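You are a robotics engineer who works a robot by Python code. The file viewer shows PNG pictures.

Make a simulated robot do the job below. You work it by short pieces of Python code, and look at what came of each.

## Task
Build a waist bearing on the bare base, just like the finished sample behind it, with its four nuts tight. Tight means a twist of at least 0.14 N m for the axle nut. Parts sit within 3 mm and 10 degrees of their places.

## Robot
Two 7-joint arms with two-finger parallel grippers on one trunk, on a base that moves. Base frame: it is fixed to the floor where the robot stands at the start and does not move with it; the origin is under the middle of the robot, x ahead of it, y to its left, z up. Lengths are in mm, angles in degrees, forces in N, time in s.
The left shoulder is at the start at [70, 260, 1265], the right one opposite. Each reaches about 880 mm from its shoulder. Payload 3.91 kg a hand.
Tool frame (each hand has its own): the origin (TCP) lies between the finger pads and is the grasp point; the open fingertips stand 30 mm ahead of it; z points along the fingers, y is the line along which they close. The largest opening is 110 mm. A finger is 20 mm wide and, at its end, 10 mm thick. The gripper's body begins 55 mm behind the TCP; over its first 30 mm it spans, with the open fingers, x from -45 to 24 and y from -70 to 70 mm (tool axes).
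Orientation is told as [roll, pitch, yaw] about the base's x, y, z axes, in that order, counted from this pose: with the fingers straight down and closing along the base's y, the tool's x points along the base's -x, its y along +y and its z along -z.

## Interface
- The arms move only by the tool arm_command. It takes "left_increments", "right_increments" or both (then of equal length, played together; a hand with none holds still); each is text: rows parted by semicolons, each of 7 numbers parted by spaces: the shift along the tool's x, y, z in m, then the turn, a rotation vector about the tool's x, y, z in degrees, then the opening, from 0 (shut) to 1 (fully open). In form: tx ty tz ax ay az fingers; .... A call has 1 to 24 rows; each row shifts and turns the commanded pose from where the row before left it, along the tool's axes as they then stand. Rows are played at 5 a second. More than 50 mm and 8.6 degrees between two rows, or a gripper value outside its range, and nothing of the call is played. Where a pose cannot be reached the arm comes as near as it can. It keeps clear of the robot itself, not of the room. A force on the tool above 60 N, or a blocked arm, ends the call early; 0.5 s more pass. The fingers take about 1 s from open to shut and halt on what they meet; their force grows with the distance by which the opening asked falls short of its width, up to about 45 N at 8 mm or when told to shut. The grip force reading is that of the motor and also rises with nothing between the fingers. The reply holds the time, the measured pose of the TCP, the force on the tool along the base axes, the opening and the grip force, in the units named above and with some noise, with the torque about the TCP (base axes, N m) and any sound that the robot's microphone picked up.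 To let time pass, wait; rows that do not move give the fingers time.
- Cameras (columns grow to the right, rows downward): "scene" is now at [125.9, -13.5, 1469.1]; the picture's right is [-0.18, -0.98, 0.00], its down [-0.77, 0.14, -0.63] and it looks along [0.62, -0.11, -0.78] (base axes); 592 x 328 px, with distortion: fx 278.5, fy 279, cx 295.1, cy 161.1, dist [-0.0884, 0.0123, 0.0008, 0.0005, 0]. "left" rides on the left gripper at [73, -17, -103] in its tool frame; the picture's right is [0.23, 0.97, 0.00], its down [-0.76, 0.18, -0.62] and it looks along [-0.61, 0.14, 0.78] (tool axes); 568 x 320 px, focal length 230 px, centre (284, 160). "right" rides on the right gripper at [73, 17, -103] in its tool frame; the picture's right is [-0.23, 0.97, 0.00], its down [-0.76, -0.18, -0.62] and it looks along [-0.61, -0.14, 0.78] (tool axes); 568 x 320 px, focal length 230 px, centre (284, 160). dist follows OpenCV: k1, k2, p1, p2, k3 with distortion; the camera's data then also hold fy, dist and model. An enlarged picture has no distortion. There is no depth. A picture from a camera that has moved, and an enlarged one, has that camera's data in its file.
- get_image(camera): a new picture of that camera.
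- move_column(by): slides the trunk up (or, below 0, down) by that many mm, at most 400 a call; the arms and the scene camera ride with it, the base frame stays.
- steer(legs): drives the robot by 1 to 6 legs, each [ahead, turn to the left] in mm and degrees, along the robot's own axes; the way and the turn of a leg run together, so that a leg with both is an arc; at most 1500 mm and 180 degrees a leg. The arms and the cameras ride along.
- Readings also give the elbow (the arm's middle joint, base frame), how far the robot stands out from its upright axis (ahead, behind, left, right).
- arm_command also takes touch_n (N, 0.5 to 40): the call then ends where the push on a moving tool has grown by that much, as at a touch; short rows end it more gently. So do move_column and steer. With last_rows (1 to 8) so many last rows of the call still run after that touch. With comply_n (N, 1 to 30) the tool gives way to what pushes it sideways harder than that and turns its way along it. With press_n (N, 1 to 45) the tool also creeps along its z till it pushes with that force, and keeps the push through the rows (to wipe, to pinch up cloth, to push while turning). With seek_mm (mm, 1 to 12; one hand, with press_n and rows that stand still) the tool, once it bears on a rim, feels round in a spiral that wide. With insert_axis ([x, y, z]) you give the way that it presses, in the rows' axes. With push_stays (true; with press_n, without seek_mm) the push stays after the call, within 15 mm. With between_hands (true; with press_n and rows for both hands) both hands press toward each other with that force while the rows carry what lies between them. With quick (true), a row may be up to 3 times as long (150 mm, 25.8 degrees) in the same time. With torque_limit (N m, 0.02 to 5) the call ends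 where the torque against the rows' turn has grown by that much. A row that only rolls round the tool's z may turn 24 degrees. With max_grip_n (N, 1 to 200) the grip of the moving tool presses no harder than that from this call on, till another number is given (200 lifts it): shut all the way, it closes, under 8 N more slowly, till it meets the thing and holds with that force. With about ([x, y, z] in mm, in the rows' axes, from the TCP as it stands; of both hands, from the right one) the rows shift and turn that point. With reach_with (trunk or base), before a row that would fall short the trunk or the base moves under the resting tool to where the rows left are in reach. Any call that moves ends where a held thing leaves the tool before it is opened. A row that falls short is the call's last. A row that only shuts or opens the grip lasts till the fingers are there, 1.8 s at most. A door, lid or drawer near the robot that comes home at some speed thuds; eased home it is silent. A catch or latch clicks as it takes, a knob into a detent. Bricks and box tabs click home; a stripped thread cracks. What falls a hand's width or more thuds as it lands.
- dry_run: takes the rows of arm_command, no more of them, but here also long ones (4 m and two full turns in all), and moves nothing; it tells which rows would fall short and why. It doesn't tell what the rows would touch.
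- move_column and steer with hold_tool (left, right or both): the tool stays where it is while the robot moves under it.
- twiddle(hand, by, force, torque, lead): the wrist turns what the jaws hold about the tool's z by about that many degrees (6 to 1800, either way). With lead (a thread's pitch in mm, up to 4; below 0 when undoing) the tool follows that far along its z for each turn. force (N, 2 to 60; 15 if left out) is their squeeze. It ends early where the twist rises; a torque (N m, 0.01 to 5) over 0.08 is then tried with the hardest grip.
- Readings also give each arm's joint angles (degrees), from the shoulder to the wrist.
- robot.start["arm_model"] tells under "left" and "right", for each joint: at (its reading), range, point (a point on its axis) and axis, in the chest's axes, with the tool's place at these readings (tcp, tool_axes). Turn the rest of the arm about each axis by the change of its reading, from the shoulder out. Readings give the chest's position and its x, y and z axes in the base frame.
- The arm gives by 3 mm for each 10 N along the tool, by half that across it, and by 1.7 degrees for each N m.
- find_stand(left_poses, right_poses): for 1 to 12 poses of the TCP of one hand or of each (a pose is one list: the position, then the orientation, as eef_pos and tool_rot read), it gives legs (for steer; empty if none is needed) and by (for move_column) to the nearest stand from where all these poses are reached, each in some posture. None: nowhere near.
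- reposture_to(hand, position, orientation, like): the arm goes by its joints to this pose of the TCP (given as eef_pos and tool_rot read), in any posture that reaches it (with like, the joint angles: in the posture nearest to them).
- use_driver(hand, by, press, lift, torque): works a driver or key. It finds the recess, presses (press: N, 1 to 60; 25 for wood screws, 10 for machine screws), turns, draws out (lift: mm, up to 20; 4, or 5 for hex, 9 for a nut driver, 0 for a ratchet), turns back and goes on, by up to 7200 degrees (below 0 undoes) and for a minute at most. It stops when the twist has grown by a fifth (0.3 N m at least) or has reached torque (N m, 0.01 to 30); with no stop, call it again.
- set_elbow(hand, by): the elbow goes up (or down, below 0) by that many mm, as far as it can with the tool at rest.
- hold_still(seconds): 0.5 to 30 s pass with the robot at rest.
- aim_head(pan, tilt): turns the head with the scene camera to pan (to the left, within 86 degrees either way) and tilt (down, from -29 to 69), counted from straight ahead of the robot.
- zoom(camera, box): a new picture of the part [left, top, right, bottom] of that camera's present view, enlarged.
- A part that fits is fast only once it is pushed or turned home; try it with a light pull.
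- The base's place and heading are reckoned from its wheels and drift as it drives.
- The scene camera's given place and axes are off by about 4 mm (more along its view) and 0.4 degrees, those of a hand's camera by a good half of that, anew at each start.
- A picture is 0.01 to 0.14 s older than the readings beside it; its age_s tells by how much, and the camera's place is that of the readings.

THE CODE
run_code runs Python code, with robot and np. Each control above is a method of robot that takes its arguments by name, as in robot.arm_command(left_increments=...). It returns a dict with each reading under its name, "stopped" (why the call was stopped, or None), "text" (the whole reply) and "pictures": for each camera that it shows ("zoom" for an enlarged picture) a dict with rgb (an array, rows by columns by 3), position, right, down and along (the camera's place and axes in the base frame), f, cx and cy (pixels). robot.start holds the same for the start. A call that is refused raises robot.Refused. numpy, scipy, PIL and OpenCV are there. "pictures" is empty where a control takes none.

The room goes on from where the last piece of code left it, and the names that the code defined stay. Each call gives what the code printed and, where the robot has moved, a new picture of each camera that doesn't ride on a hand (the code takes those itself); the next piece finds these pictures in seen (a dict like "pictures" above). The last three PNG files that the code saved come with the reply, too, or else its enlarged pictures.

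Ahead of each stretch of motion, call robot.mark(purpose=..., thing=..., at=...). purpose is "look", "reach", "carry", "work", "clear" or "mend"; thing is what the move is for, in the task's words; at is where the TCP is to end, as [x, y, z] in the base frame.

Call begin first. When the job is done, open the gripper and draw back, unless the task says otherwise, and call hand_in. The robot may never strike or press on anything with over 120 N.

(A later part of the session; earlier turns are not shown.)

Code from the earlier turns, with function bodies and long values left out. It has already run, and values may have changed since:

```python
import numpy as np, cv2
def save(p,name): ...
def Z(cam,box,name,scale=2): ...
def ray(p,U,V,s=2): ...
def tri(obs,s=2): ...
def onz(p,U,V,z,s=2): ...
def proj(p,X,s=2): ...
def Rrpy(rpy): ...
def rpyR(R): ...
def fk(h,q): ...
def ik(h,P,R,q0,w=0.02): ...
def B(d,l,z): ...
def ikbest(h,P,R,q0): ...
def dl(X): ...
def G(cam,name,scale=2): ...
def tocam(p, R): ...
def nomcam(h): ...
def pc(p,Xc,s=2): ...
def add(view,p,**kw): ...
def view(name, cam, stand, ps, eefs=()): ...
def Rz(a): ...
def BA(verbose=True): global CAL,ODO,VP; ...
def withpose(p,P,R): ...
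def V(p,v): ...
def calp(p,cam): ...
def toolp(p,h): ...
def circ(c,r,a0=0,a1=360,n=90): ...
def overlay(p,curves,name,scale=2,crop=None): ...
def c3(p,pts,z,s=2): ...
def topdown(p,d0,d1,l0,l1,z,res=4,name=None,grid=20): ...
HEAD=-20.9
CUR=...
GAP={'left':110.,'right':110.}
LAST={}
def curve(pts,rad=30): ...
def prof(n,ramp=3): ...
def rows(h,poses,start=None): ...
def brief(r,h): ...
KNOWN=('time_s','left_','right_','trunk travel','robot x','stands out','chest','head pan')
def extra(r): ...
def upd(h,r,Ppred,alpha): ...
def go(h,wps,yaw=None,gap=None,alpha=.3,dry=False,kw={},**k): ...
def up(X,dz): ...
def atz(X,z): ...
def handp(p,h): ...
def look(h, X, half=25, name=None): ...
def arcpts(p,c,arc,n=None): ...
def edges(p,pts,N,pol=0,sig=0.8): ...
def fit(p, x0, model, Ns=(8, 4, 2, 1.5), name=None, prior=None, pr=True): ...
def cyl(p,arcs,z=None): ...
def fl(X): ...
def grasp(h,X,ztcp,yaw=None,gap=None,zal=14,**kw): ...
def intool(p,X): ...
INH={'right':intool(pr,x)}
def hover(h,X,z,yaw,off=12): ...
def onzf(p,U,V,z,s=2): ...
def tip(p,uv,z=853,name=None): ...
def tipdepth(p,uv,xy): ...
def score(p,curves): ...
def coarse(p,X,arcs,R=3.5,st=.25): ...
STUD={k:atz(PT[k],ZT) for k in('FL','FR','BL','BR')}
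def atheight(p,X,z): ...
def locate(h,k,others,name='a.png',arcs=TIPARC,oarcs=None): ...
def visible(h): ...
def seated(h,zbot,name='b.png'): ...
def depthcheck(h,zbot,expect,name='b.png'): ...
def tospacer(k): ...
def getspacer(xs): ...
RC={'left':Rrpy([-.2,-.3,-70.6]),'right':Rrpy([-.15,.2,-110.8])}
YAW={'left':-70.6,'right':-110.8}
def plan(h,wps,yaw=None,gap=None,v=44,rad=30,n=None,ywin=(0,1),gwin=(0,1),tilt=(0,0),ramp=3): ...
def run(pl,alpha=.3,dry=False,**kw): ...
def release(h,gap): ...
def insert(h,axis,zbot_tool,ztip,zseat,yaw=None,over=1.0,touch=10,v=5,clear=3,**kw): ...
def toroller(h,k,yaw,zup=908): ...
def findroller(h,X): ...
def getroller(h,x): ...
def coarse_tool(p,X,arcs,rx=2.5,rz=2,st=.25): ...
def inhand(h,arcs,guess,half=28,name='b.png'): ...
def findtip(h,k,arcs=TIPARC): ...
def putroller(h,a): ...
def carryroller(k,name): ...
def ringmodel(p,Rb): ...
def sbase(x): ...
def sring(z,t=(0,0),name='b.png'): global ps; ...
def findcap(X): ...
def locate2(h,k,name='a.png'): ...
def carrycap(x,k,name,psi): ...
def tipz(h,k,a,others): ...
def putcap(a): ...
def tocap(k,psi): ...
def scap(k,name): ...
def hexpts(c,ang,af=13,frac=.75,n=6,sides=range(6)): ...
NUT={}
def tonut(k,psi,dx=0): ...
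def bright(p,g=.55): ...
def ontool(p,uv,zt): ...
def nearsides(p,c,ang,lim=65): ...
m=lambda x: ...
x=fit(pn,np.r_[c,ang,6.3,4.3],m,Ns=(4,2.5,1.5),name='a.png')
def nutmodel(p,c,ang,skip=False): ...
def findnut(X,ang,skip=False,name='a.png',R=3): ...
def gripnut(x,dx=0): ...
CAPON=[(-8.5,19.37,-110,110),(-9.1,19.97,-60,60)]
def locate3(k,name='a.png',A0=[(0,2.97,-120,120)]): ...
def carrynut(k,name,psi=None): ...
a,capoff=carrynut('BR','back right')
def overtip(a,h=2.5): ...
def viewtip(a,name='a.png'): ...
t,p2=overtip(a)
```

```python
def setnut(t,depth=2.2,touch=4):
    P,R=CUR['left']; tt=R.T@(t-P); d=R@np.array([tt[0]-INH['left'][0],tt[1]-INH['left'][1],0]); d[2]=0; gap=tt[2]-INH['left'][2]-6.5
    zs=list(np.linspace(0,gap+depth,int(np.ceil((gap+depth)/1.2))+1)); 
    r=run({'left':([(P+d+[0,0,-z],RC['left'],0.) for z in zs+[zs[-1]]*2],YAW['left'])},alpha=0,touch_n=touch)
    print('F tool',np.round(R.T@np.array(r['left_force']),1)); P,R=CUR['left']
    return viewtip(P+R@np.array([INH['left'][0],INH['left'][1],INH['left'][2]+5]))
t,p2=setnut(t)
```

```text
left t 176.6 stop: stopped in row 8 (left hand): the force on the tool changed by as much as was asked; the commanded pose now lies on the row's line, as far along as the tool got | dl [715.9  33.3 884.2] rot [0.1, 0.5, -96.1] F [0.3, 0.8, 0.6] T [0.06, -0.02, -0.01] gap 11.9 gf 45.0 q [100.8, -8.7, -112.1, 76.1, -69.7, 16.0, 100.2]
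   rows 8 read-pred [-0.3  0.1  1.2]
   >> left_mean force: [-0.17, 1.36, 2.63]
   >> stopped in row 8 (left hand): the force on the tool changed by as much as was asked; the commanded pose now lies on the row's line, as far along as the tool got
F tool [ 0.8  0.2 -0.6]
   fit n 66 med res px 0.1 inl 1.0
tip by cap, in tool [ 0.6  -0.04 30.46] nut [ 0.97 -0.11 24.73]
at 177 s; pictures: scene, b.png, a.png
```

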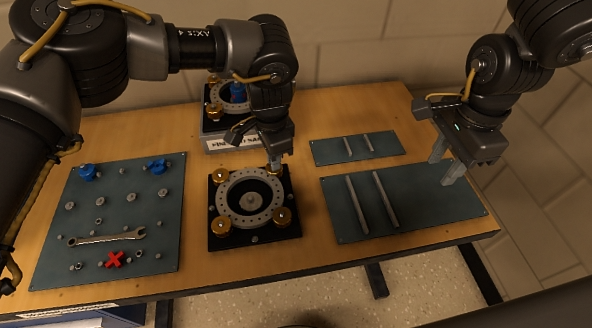

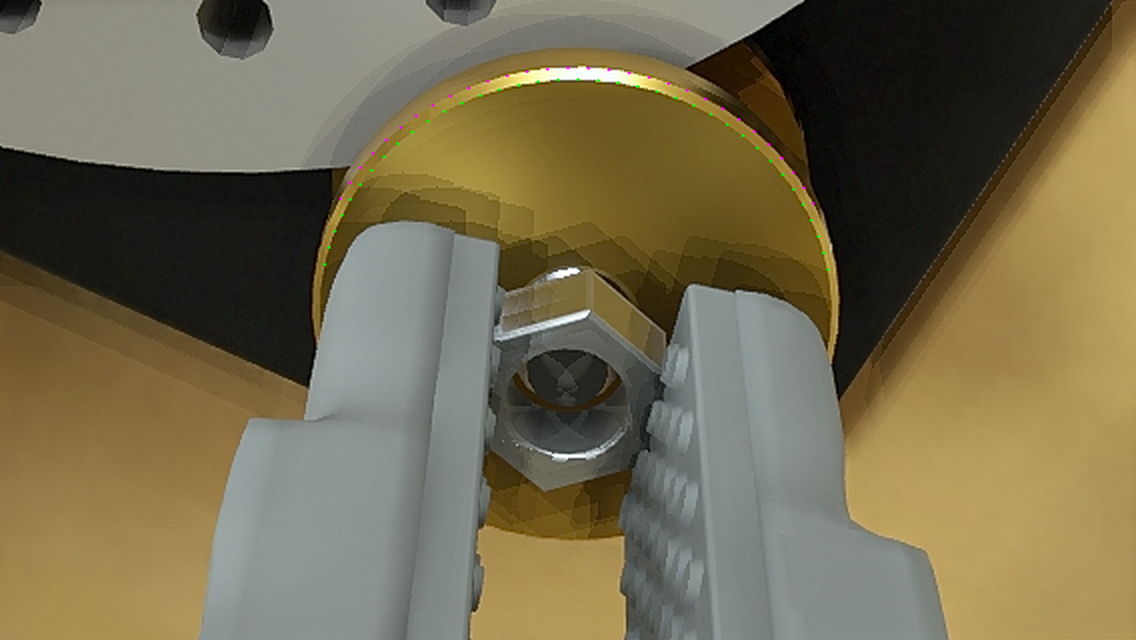

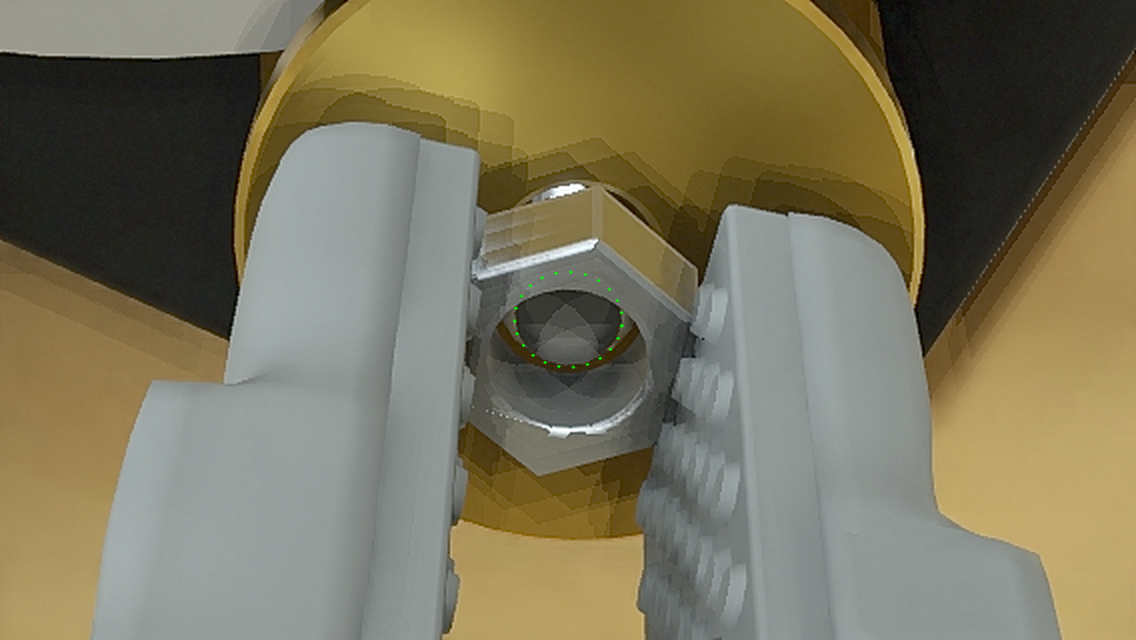

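```python
def sync(h,r,dyaw=None):
    Ra=Rrpy(r[h+'_tool_rot']); CUR[h]=[np.array(r[h+'_eef_pos'],float),Ra]; y=r[h+'_tool_rot'][2]
    if dyaw is None:
        # use the wrist joint to unwrap
        dyaw=r[h+'_joint angles'][6]-LAST['r'][h+'_joint angles'][6]
    YAW[h]+=dyaw; YAW[h]+=(y-YAW[h]+180)%360-180; RC[h]=Rrpy([0,0,YAW[h]]); LAST['r']=r; brief(r,h)
    for ln in r['text'].split('\n'):
        if not ln.startswith(KNOWN) or ln.startswith(h+'_mean') or (ln.startswith(h) and 'allow' in ln): print('   >>',ln)
def firstturn(deg=240,step=20):
    n=int(deg/step); rw=['0 0 0 0 0 0 0']+['0 0 0 0 0 %.2f 0'%step]*n
    r=robot.arm_command(left_increments=';'.join(rw),press_n=4,torque_limit=.2,about=[float(INH['left'][0]),float(INH['left'][1]),0.])
    sync('left',r); return r
robot.mark(purpose='work',thing='axle nut: start the thread',at=fl(up(CUR['left'][0],-1)))
try: r=firstturn()
except robot.Refused as e: print('refused',e)
P,R=CUR['left']; t,p2=viewtip(P+R@np.array([INH['left'][0],INH['left'][1],INH['left'][2]+5]))
```

```text
left t 179.9 stop: None | dl [717.2  35.5 883.4] rot [0.2, -0.4, 23.3] F [2.1, -0.5, 3.4] T [-0.03, 0.01, 0.05] gap 11.9 gf 45.0 q [118.6, -20.6, -147.9, 84.5, -22.9, 31.9, -115.3]
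   >> left joints allow a turn about the tool's z of: [50.0, -310.0]
   fit n 65 med res px 0.08 inl 1.0
tip by cap, in tool [ 0.07  0.35 29.72] nut [ 0.97 -0.11 24.73]
at 180 s; pictures: scene, b.png, a.png
```

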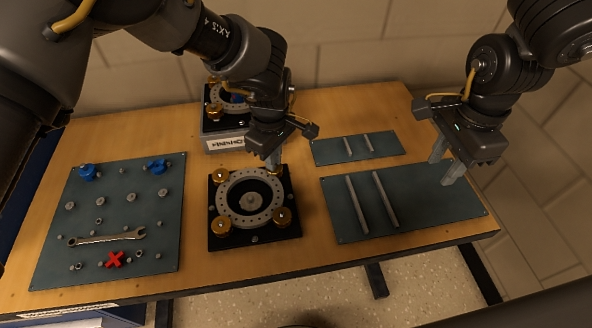

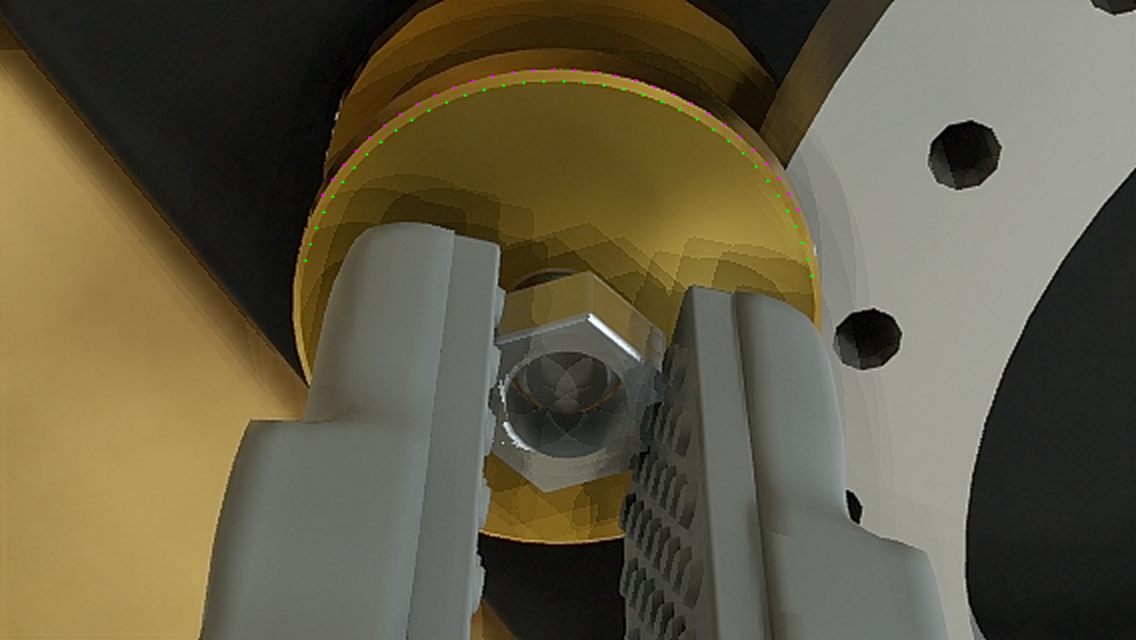

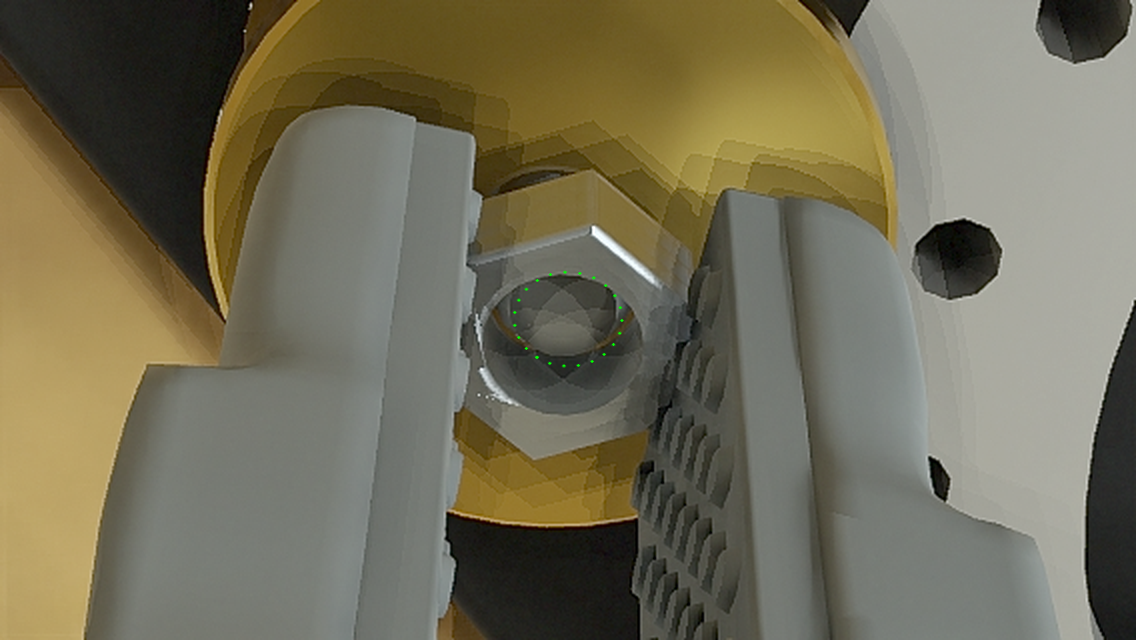

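```python
r=robot.arm_command(left_increments='0 0 -0.001 0 0 0 0;0 0 -0.001 0 0 0 0;0 0 -0.0006 0 0 0 0;0 0 0 0 0 0 0;0 0 0 0 0 0 0',touch_n=7); sync('left',r)
P,R=CUR['left']; t,p2=viewtip(P+R@np.array([INH['left'][0],INH['left'][1],INH['left'][2]+5]))
```

```text
left t 181.0 stop: None | dl [717.2  35.5 883.5] rot [0.3, -0.1, 23.8] F [-0.3, -1.8, -2.3] T [-0.05, 0.01, 0.0] gap 11.9 gf 44.8 q [117.3, -18.6, -144.0, 84.2, -28.5, 31.0, -117.9]
   >> left_mean force: [-0.89, -1.73, -1.53]
   >> left joints allow a turn about the tool's z of: [50.0, -310.0]
   fit n 66 med res px 0.07 inl 1.0
tip by cap, in tool [ 0.11  0.36 29.68] nut [ 0.97 -0.11 24.73]
at 181 s; pictures: scene, b.png, a.png
```

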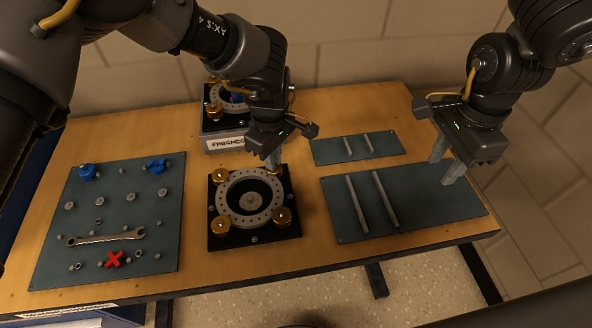

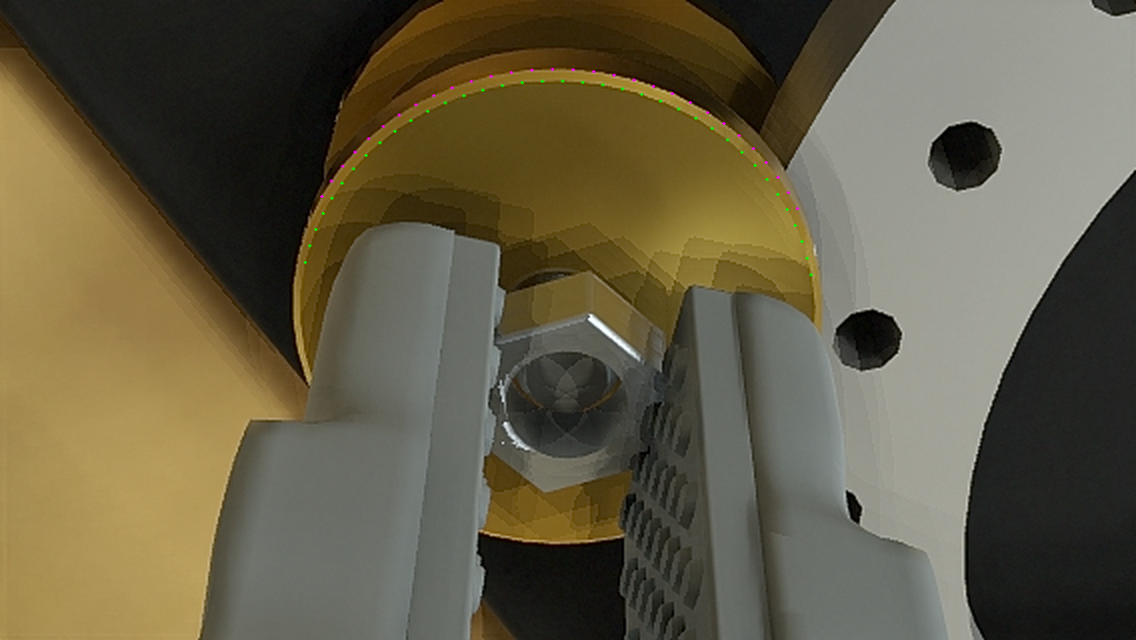

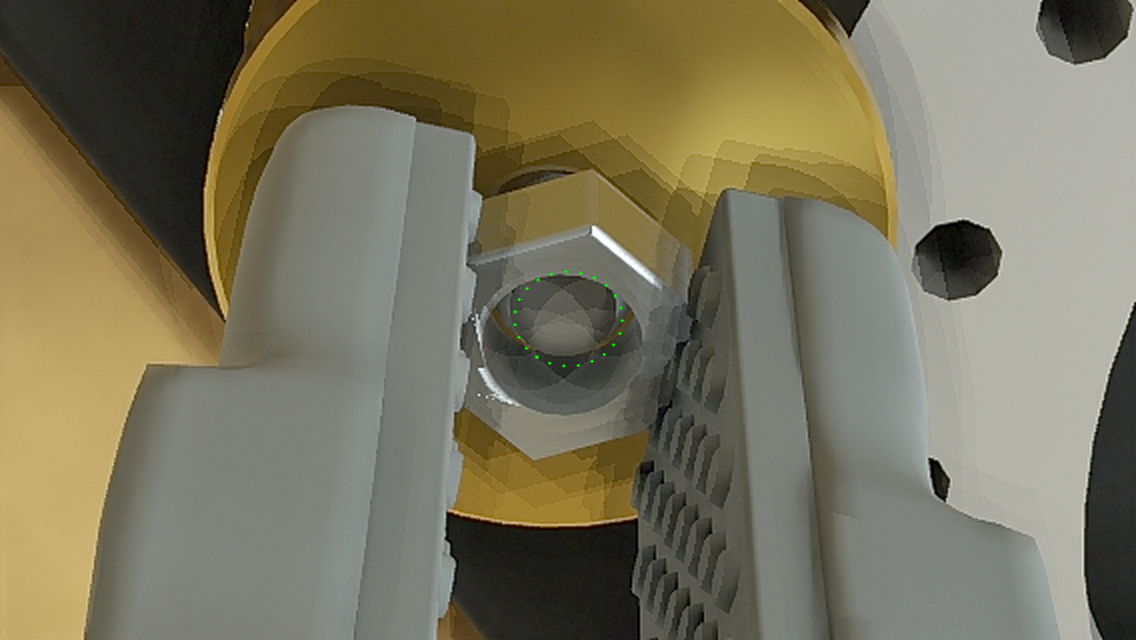

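```python
def rollback(dx,dz,deg=180,gap=21.5):
    g=gap/110; n=int(np.ceil(deg/23)); rw=['%.5f 0 %.5f 0 0 0 %.4f'%(dx/1000,dz/1000,g),'0 0 0 0 0 0 %.4f'%g]+['0 0 0 0 0 %.3f %.4f'%(-deg/n,g)]*n
    r=robot.arm_command(left_increments=';'.join(rw)); sync('left',r,deg); GAP['left']=gap
    P,R=CUR['left']; return findnut(P+R@np.array([0,0,25.]),rpyR(R)[2]+90,False,'a.png',R=2.5)
robot.mark(purpose='work',thing='axle nut: run it down and tighten it',at=fl(atz(STUD['BR'],876)))
x,t=rollback(.97,1.0)
```

```text
left t 183.4 stop: None | dl [716.9  34.  884. ] rot [-0.3, 0.0, -155.9] F [-0.2, 0.3, 0.2] T [-0.01, -0.02, 0.04] gap 22.1 gf 0.1 q [99.8, -8.2, -110.7, 76.0, -71.0, 14.9, 39.7]
   >> left joints allow a turn about the tool's z of: [230.0, -130.0]
   fit n 151 med res px 0.25 inl 0.8
nut [716.8  34.6 858.6] ang -64.1 in tool [ 0.31 -0.38 25.43]
at 183 s; pictures: scene, a.png
```

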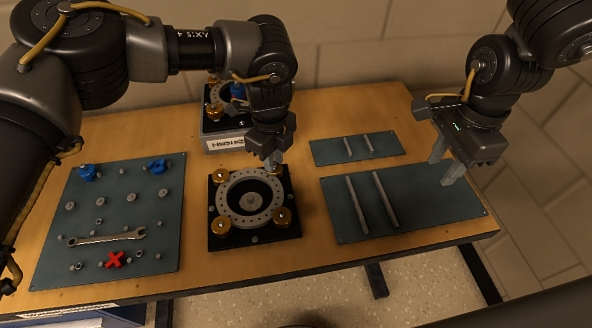

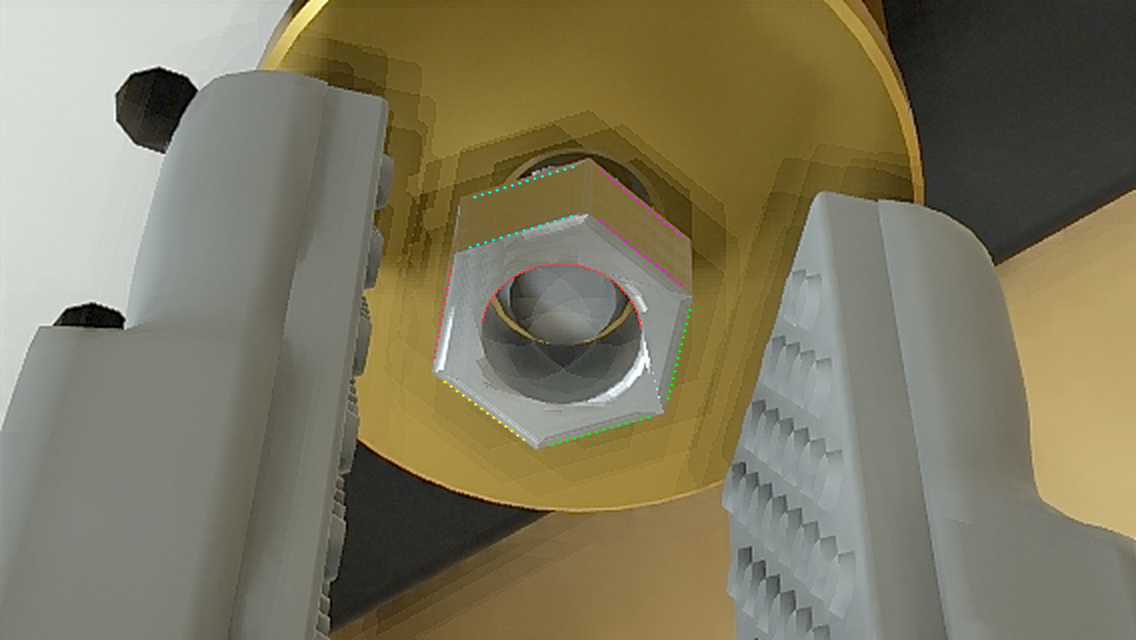

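```python
def twid(by,torque=.25,**k):
    r=robot.twiddle(hand='left',by=by,lead=1.25,torque=torque,**k); sync('left',r); GAP['left']=r['left_finger_gap']; return r
def nutstate(k):
    P,R=CUR['left']; X=P+R@np.array([0,0,25.3]); p=bright(look('left',up(X,-3),14)); 
    best=max(((score(p,[c+[dx,dy,0] for c in hexpts(up(X,-.4),an,13,n=10)]),an,dx,dy) for an in np.arange(0,60,4) for dx in np.arange(-2,2.1,.4) for dy in np.arange(-2,2.1,.4)))
    x,t=findnut(X+[best[2],best[3],0],best[1],False,'a.png',R=1)
    p=bright(look('left',up(X,-10),26),.7); arcs=[(0,19.37,-75,75),(-.6,19.97,-60,60)]; best=(-1,None)
    for z in np.arange(-14,-5.9,1):
        c=coarse(p,up(x[:3],z),arcs,R=1.2,st=.3); sc=score(p,cyl(p,arcs)(c))
        if sc>best[0]: best=(sc,c)
    c=fit(p,best[1],cyl(p,arcs),Ns=(2,1.5,1.2),name='b.png'); print('cap top in tool',np.round(intool(p,c),2),'gap under nut',round(x[2]-6.5-c[2],2),'nut-tool angle',round((x[3]-rpyR(R)[2]-90+30)%60-30,1)); return x,t
r=twid(720); x,t=nutstate('BR')
```

```text
left t 222.9 stop: None | dl [715.9  34.2 881.6] rot [0.4, -0.2, 24.1] F [0.4, 0.2, 0.3] T [-0.03, 0.0, -0.04] gap 21.4 gf 0.1 q [103.6, -10.2, -119.5, 77.9, -61.6, 19.6, -135.6]
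   >> left_mean force: [-0.03, 0.02, -0.45]
   >> fingers rolled: 720.0
   >> strokes: 5
   fit n 152 med res px 0.19 inl 0.81
nut [716.   34.9 856.6] ang 54.5 in tool [-0.5   0.23 25.03]
   fit n 61 med res px 0.09 inl 1.0
cap top in tool [-1.35 -0.43 35.24] gap under nut 3.71 nut-tool angle 0.4
at 223 s; pictures: scene, a.png, b.png
```

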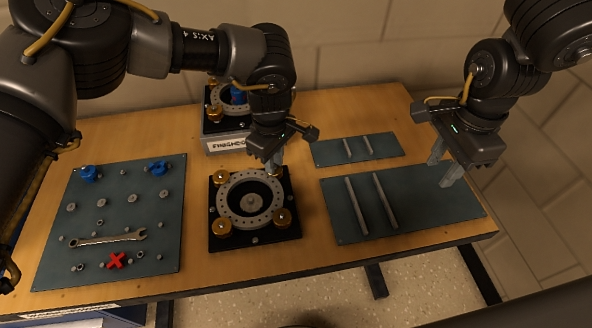

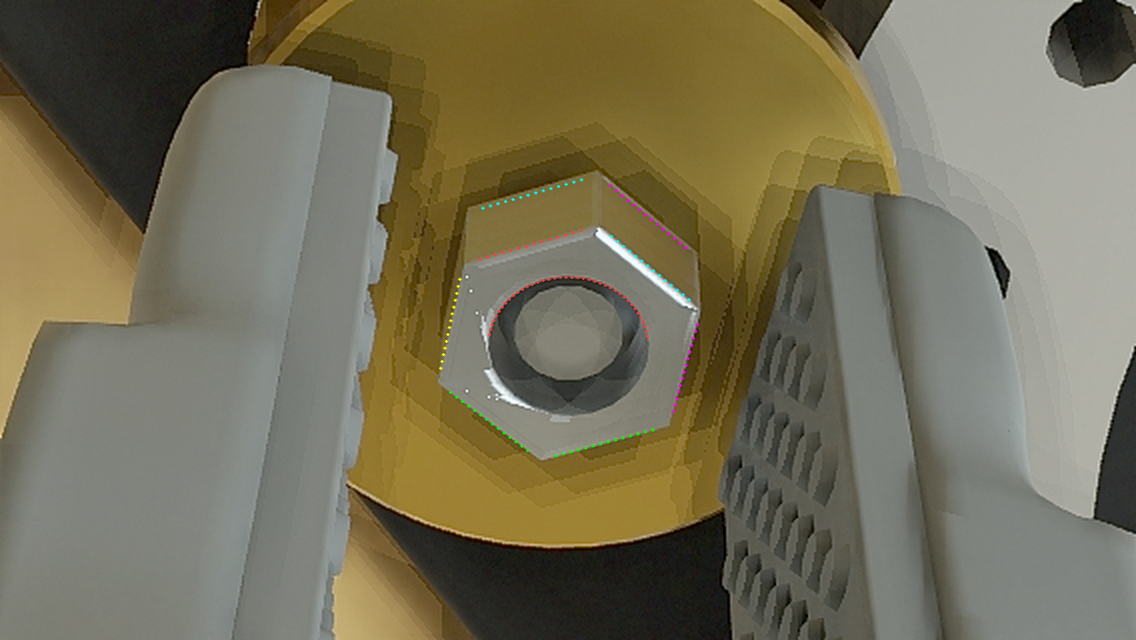

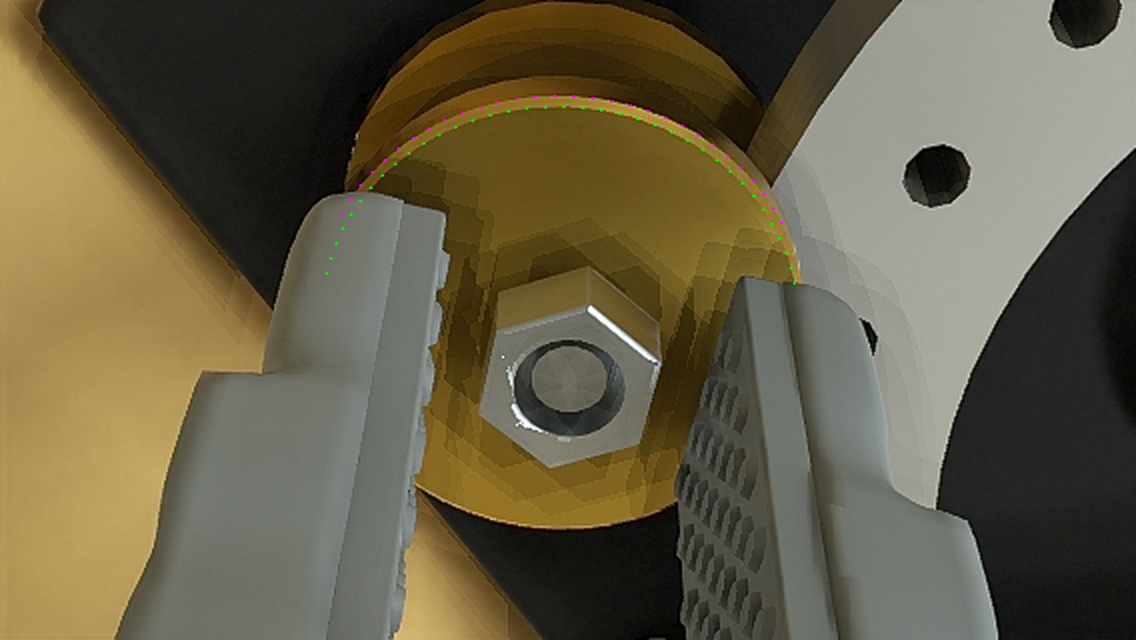

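```python
r=twid(1500); x,t=nutstate('BR')
```

```text
left t 291.8 stop: it turns too hard, or the strokes slip, at about 0.21 N m | dl [716.1  34.2 877.7] rot [0.0, -0.6, 56.7] F [-0.9, -0.9, 0.9] T [0.0, -0.02, -0.02] gap 21.5 gf 0.1 q [99.1, -8.8, -112.3, 75.5, -69.5, 14.5, -107.3]
   >> left_mean force: [-0.06, 0.47, 0.38]
   >> fingers rolled: 856.0
   >> strokes: 8
   >> stopped: it turns too hard, or the strokes slip, at about 0.21 N m
   fit n 152 med res px 0.27 inl 0.77
nut [716.2  35.4 853.1] ang 47.9 in tool [-0.97  0.17 24.66]
   fit n 55 med res px 0.1 inl 1.0
cap top in tool [-1.19  0.06 31.58] gap under nut 0.42 nut-tool angle 21.2
at 292 s; pictures: scene, a.png, b.png
```

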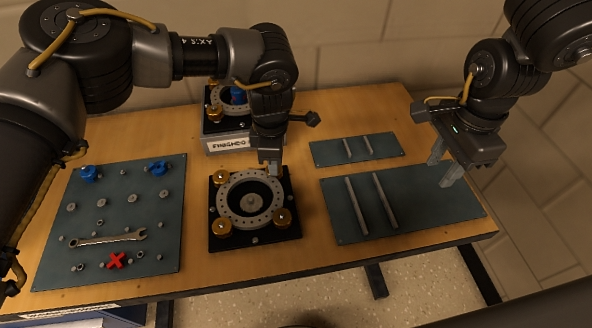

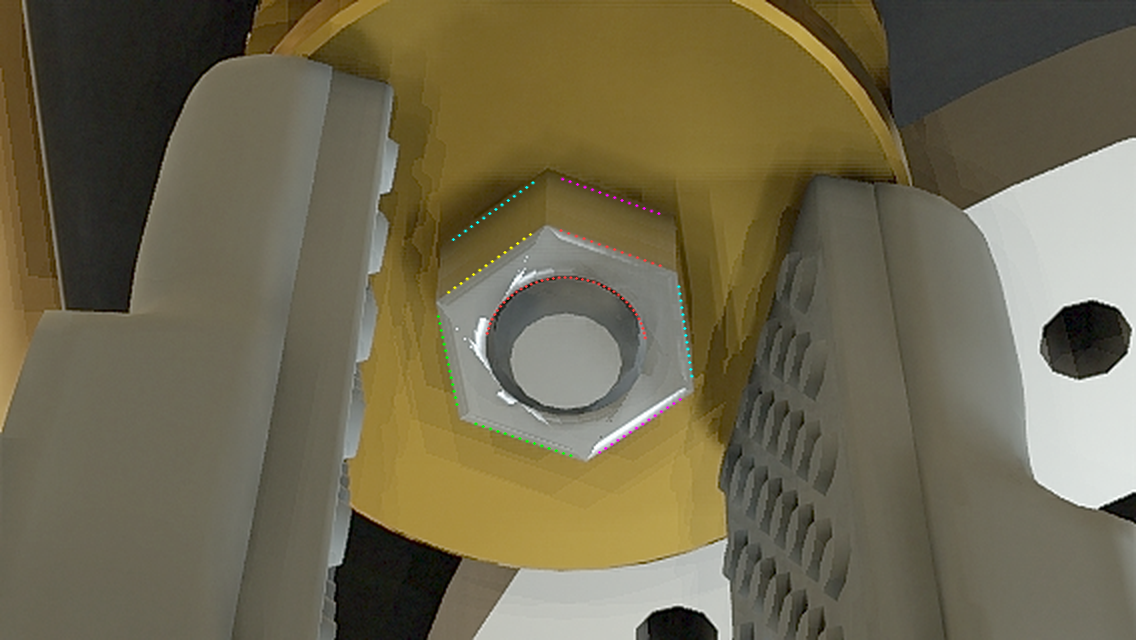

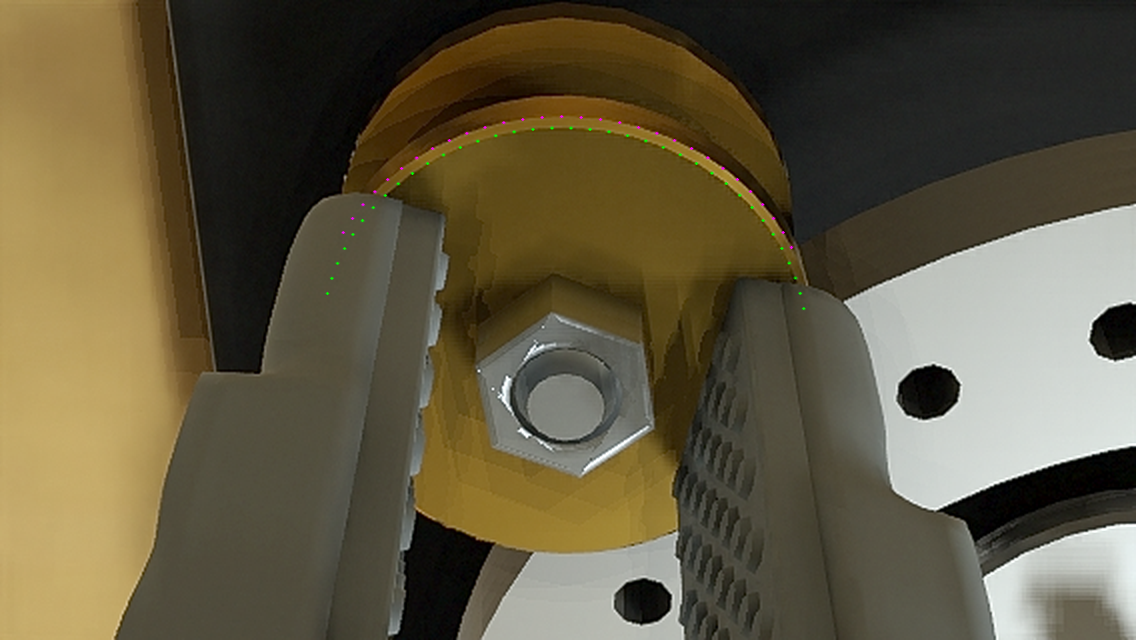

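```python
g=21.5/110
robot.mark(purpose='work',thing='axle nut: measure and set its tightness',at=fl(CUR['left'][0]))
r=robot.arm_command(left_increments=';'.join(['-0.0003 0 0 0 0 -7.07 %.4f'%g]*3+['0 0 0 0 0 0 %.4f'%g,'0 0 0 0 0 0 0']),max_grip_n=200); sync('left',r); GAP['left']=0
def snug(n=8,step=2,lim=.24):
    r=robot.arm_command(left_increments=';'.join(['0 0 0 0 0 %.2f 0'%step]*n+['0 0 0 0 0 0 0']*2),torque_limit=lim); sync('left',r); return r
r=snug()
P,R=CUR['left']; x,t=findnut(P+R@np.array([-.3,0,24.7]),47.9,True,'a.png',R=1.2); print('tool yaw+90',(rpyR(R)[2]+90)%60)
```

```text
left t 293.4 stop: None | dl [716.5  35.4 877.5] rot [0.1, -0.4, 77.8] F [-0.4, -0.4, 0.9] T [-0.1, 0.01, 0.05] gap 12.0 gf 45.2 q [98.4, -8.6, -111.9, 75.2, -70.1, 14.0, -86.8]
   >> left_mean force: [-0.16, -0.55, 0.28]
   >> left joints allow a turn about the tool's z of: [110.0, -260.0]
left t 296.8 stop: stopped in row 9 (left hand): the torque grew by the amount asked; the commanded pose is now the measured one | dl [716.5  35.4 877.5] rot [0.1, -0.4, 63.8] F [-1.0, 0.1, 0.3] T [0.06, 0.04, -0.09] gap 12.0 gf 45.4 q [99.6, -8.9, -114.1, 76.1, -67.6, 15.2, -99.3]
   >> left joints allow a turn about the tool's z of: [90.0, -280.0]
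   >> stopped in row 9 (left hand): the torque grew by the amount asked; the commanded pose is now the measured one
   fit n 118 med res px 0.4 inl 0.64
nut [716.4  36.4 850.8] ang 42.1 in tool [-0.8   0.16 26.73]
tool yaw+90 33.80000000000001
at 297 s; pictures: scene, a.png
```

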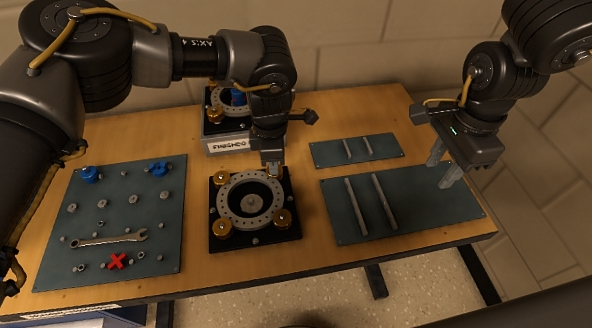

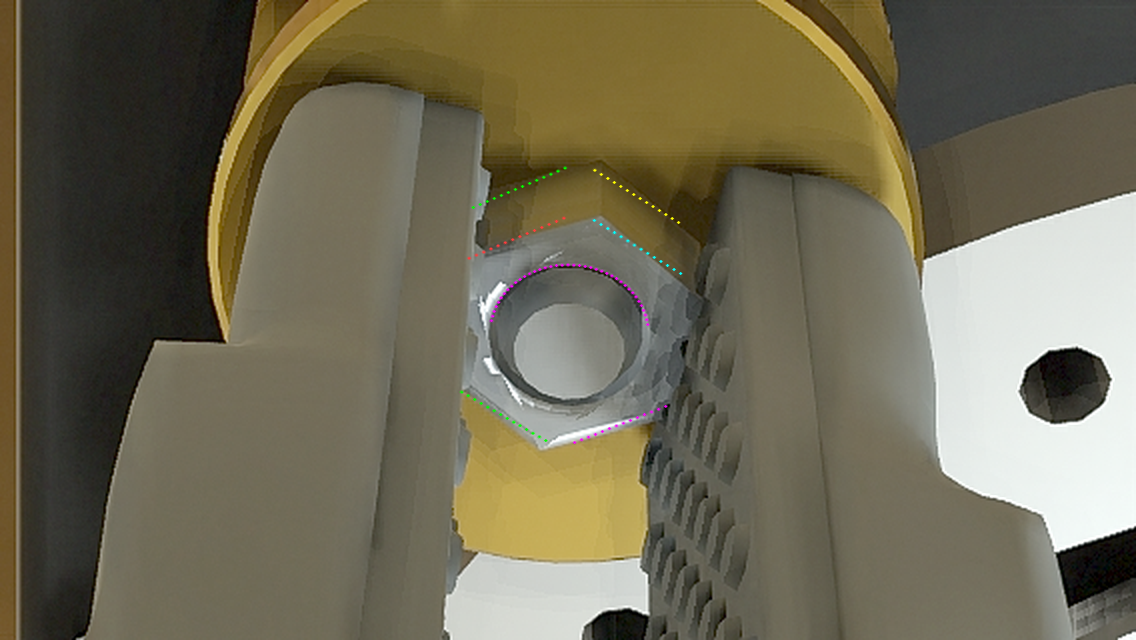

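```python
robot.mark(purpose='clear',thing='axle nut',at=fl(atz(CUR['left'][0],903))); release('left',23)
print(YAW['left'])
pn=tonut('n1',-69.4,dx=-2.2)
x,t=findnut(atz(NUT['n1'][0],811.5),NUT['n1'][1],name='b.png',R=4)
```

```text
left t 297.3 stop: None | dl [716.7  35.3 877.3] rot [0.1, -0.4, 64.0] F [0.0, -0.2, 0.0] T [0.03, 0.02, 0.02] gap 22.9 gf 0.1 q [99.6, -9.0, -114.1, 75.9, -67.6, 15.3, -99.4]
   rows 1 read-pred [ 0.2 -0.2 -0.2]
   >> left_mean force: [0.1, 0.47, -0.04]
-296.2
left t 304.0 stop: None | dl [557.8 462.1 860.3] rot [0.0, 0.4, -90.3] F [-0.1, 1.0, -0.4] T [-0.03, -0.01, -0.05] gap 22.9 gf 0.1 q [106.8, 62.5, -124.0, 130.8, -70.9, -6.2, 85.4]
   rows 29 read-pred [-1.5  1.9  2.3]
   fit n 145 med res px 0.14 inl 0.89
nut [561.3 464.8 810.6] ang -6.1 in tool [ 1.85  3.57 48.6 ]
at 304 s; pictures: scene, a.png, b.png
```

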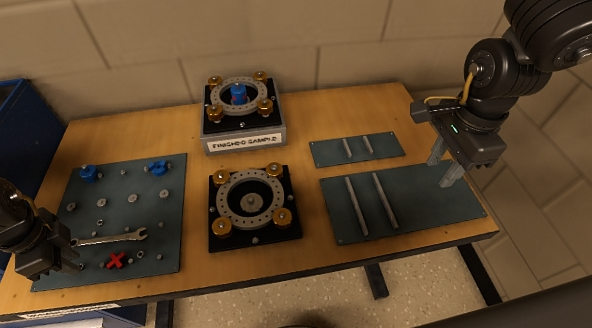

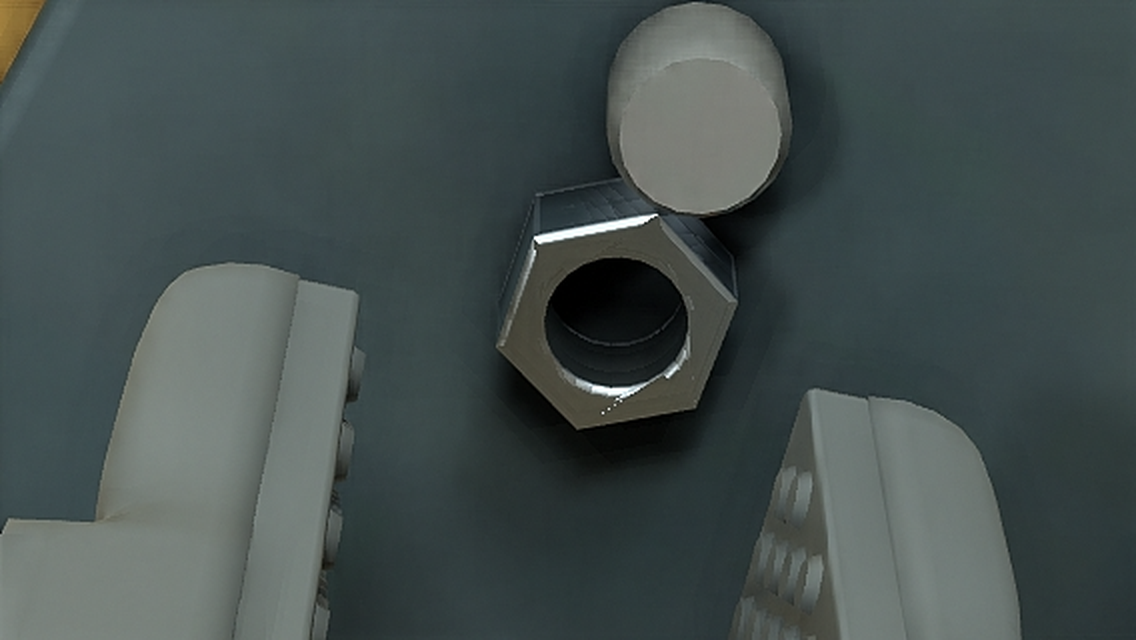

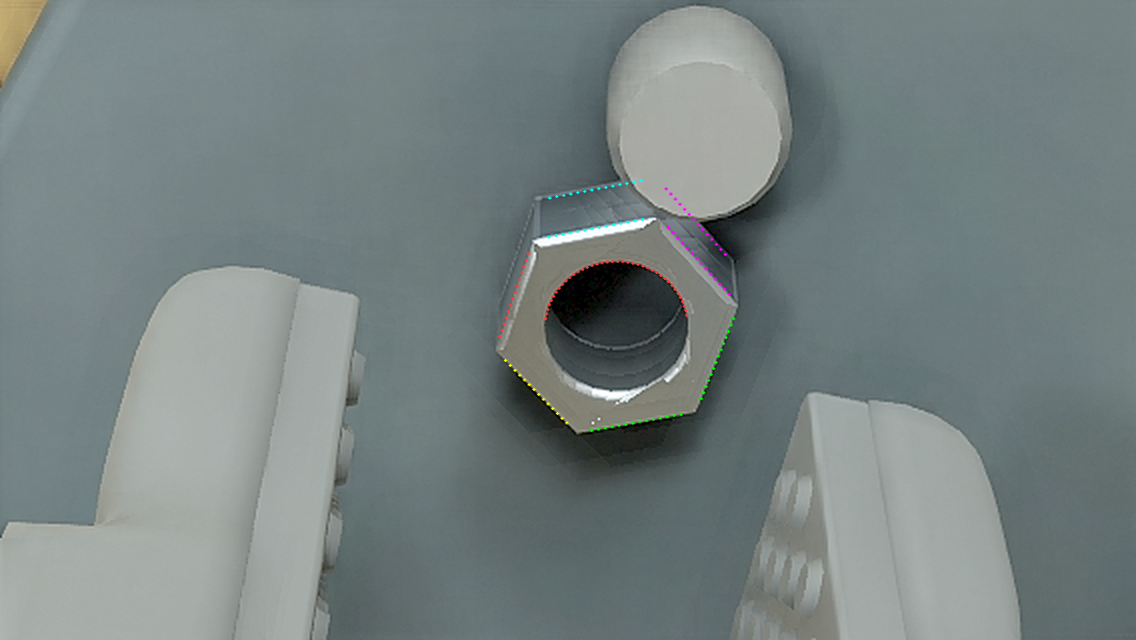

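```python
pg=onzf(pn,700,136,x[2]+1.5); Rn=Rrpy([0,0,x[3]-90]); rel=Rn.T@(pg-x[:3]); print('peg rel nut in grasp frame',np.round(rel,1))
for dx in (-2,-2.5,-3): print(dx,'clear',round(np.hypot(rel[0]-(10+dx),max(0,6-rel[1]))-5,2))
```

```text
peg rel nut in grasp frame [13.4  0.4 -1.5]
-2 clear 2.8
-2.5 clear 3.15
-3 clear 3.52
at 304 s; pictures: none, as the robot has not moved
```

```python
def gripnut(x,dx=0):
    yaw=YAW['left']+((x[3]-90)-rpyR(CUR['left'][1])[2]+30)%60-30
    T=up(x[:3],25.3)+Rrpy([0,0,yaw])[:,0]*dx
    go('left',[up(T,12),T],yaw,v=9,rad=5,ramp=2,alpha=.2,ywin=(0,.6))
    x,t=findnut(x[:3],x[3],R=2)
    e=np.array([t[0]+dx,t[1],t[2]-25.3]); ps=[]; P=CUR['left'][0]
    if abs(e[0])>1.4 or abs(e[2])>.9 or abs(e[1])>1.6: P=P+CUR['left'][1]@e; ps=[(P,RC['left'],GAP['left'])]*2; print('corr',np.round(e,2))
    run({'left':(ps+[(P,RC['left'],0.)],YAW['left'])},alpha=.1)
    x,t=findnut(CUR['left'][0]+CUR['left'][1]@np.array([-dx,0,25.3]),rpyR(CUR['left'][1])[2]+90,True,'b.png',R=2); INH['left']=t
gripnut(x,-.6)
if 11<LAST['r']['left_finger_gap']<13: a,capoff=carrynut('FL','front left')
```

```text
left t 305.2 stop: None | dl [561.6 464.3 837.7] rot [-0.2, 0.4, -95.7] F [0.4, -0.7, 0.3] T [0.0, -0.01, -0.01] gap 22.9 gf 0.1 q [102.9, 62.1, -124.4, 127.8, -68.4, -8.9, 77.4]
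   rows 4 read-pred [0.2 0.1 1.8]
   fit n 143 med res px 0.14 inl 0.93
nut [559.3 464.7 810.3] ang -6.5 in tool [ 0.9  -1.87 25.9 ]
corr [ 0.3  -1.87  0.6 ]
left t 306.7 stop: None | dl [559.9 464.  837.2] rot [-0.2, 0.4, -96.2] F [0.2, 0.1, -0.6] T [-0.02, -0.05, 0.03] gap 12.0 gf 45.4 q [102.8, 62.2, -124.4, 128.3, -68.4, -9.2, 77.1]
   rows 3 read-pred [ 0.3 -0.1  1.6]
   >> left_mean force: [0.06, -0.01, -0.01]
   fit n 114 med res px 0.12 inl 0.89
nut [559.3 464.6 811.3] ang -5.7 in tool [ 0.51 -0.14 24.5 ]
left t 309.6 stop: None | dl [593.1 152.3 905.7] rot [0.0, 0.2, -96.1] F [0.1, 0.3, 0.0] T [0.01, 0.01, 0.0] gap 12.0 gf 44.8 q [105.6, 10.5, -109.7, 122.7, -68.1, 4.2, 125.1]
   rows 11 read-pred [-0.2 -2.2  0.7]
{'FL': [283.0, 101.0], 'FR': [226.0, 203.0], 'BL': [409.0, 163.0], 'BR': [328.0, 236.0]}
   fit n 84 med res px 0.09 inl 0.98
   fit n 48 med res px 0.46 inl 0.71
FL tip [589.6 160.6 855.3] in tool [ 7.64 -1.19 50.11] cap off [ 0.89 -0.87  0.  ]
at 310 s; pictures: scene, b.png, a.png
```

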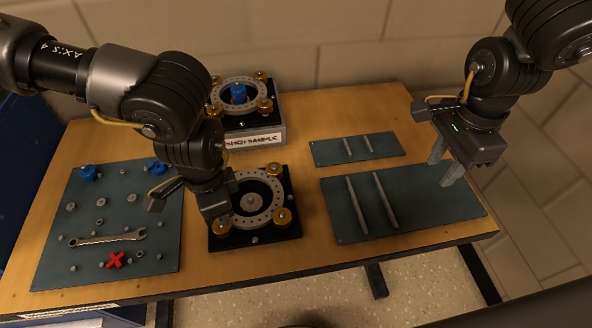

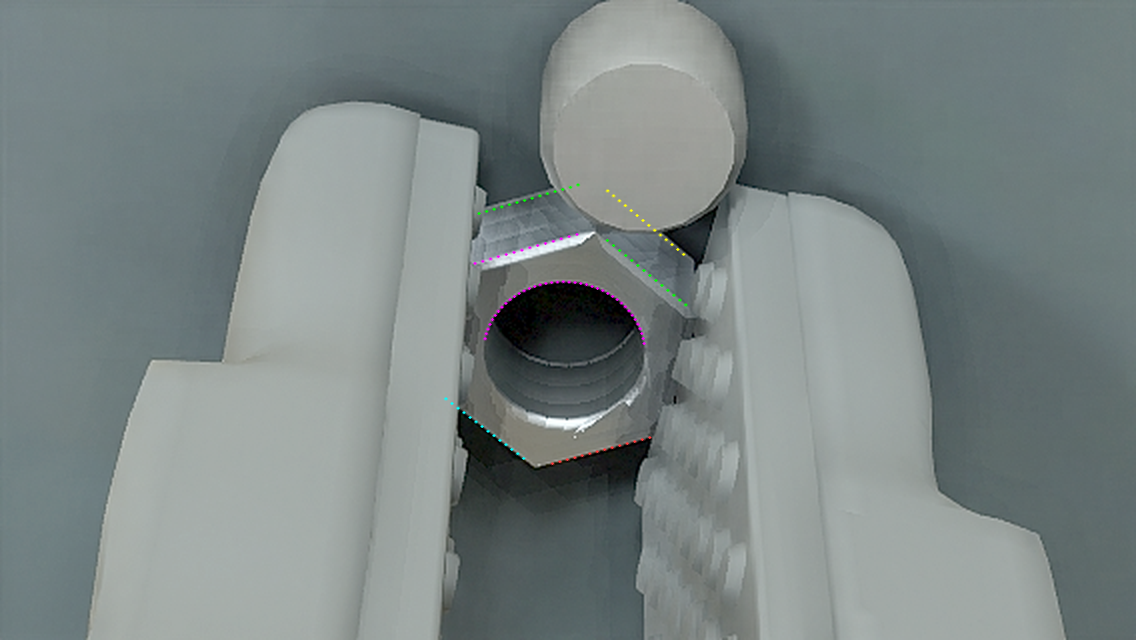

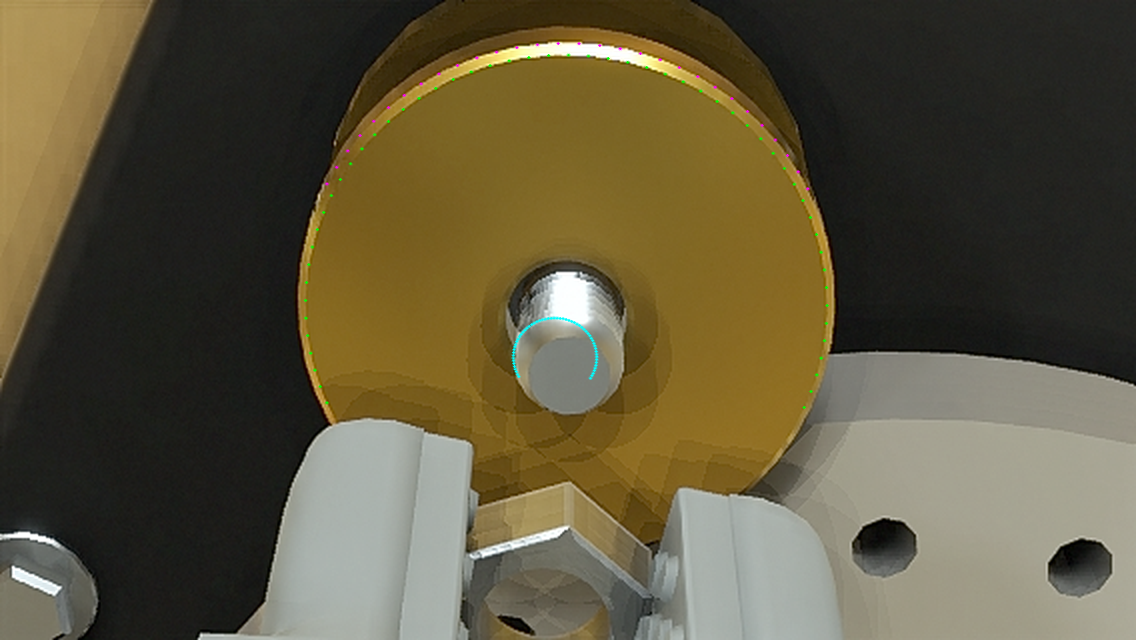

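```python
a,capoff=locate3('FL','c.png',A0=[(0,2.97,-180,180),(-1,3.95,70,130),(-1,3.95,230,290)])
print(proj(look('left',up(STUD['FL'],-8),24),a))
if np.linalg.norm(proj(look('left',up(STUD['FL'],-8),24),a)-[569,376])<5: t,p2=overtip(a)
```

```text
fit n 84 med res px 0.08 inl 0.98
   fit n 118 med res px 0.19 inl 0.84
FL tip [591.2 159.9 855.3] in tool [ 6.51  0.12 50.11] cap off [-0.29  0.39  0.  ]
[569.34147022 376.15359945]
left t 310.3 stop: None | dl [591.7 159.6 887.7] rot [0.0, 0.2, -96.1] F [-0.4, 0.7, -0.1] T [0.0, 0.02, -0.03] gap 12.0 gf 45.0 q [103.5, 11.2, -111.0, 122.8, -67.8, 1.6, 124.2]
   rows 2 read-pred [ 0.3  0.2 -1.1]
   fit n 65 med res px 0.1 inl 0.98
tip by cap, in tool [-2.000e-02 -1.450e+00  3.393e+01] nut [ 0.51 -0.14 24.5 ]
at 310 s; pictures: scene, c.png, b.png, a.png
```

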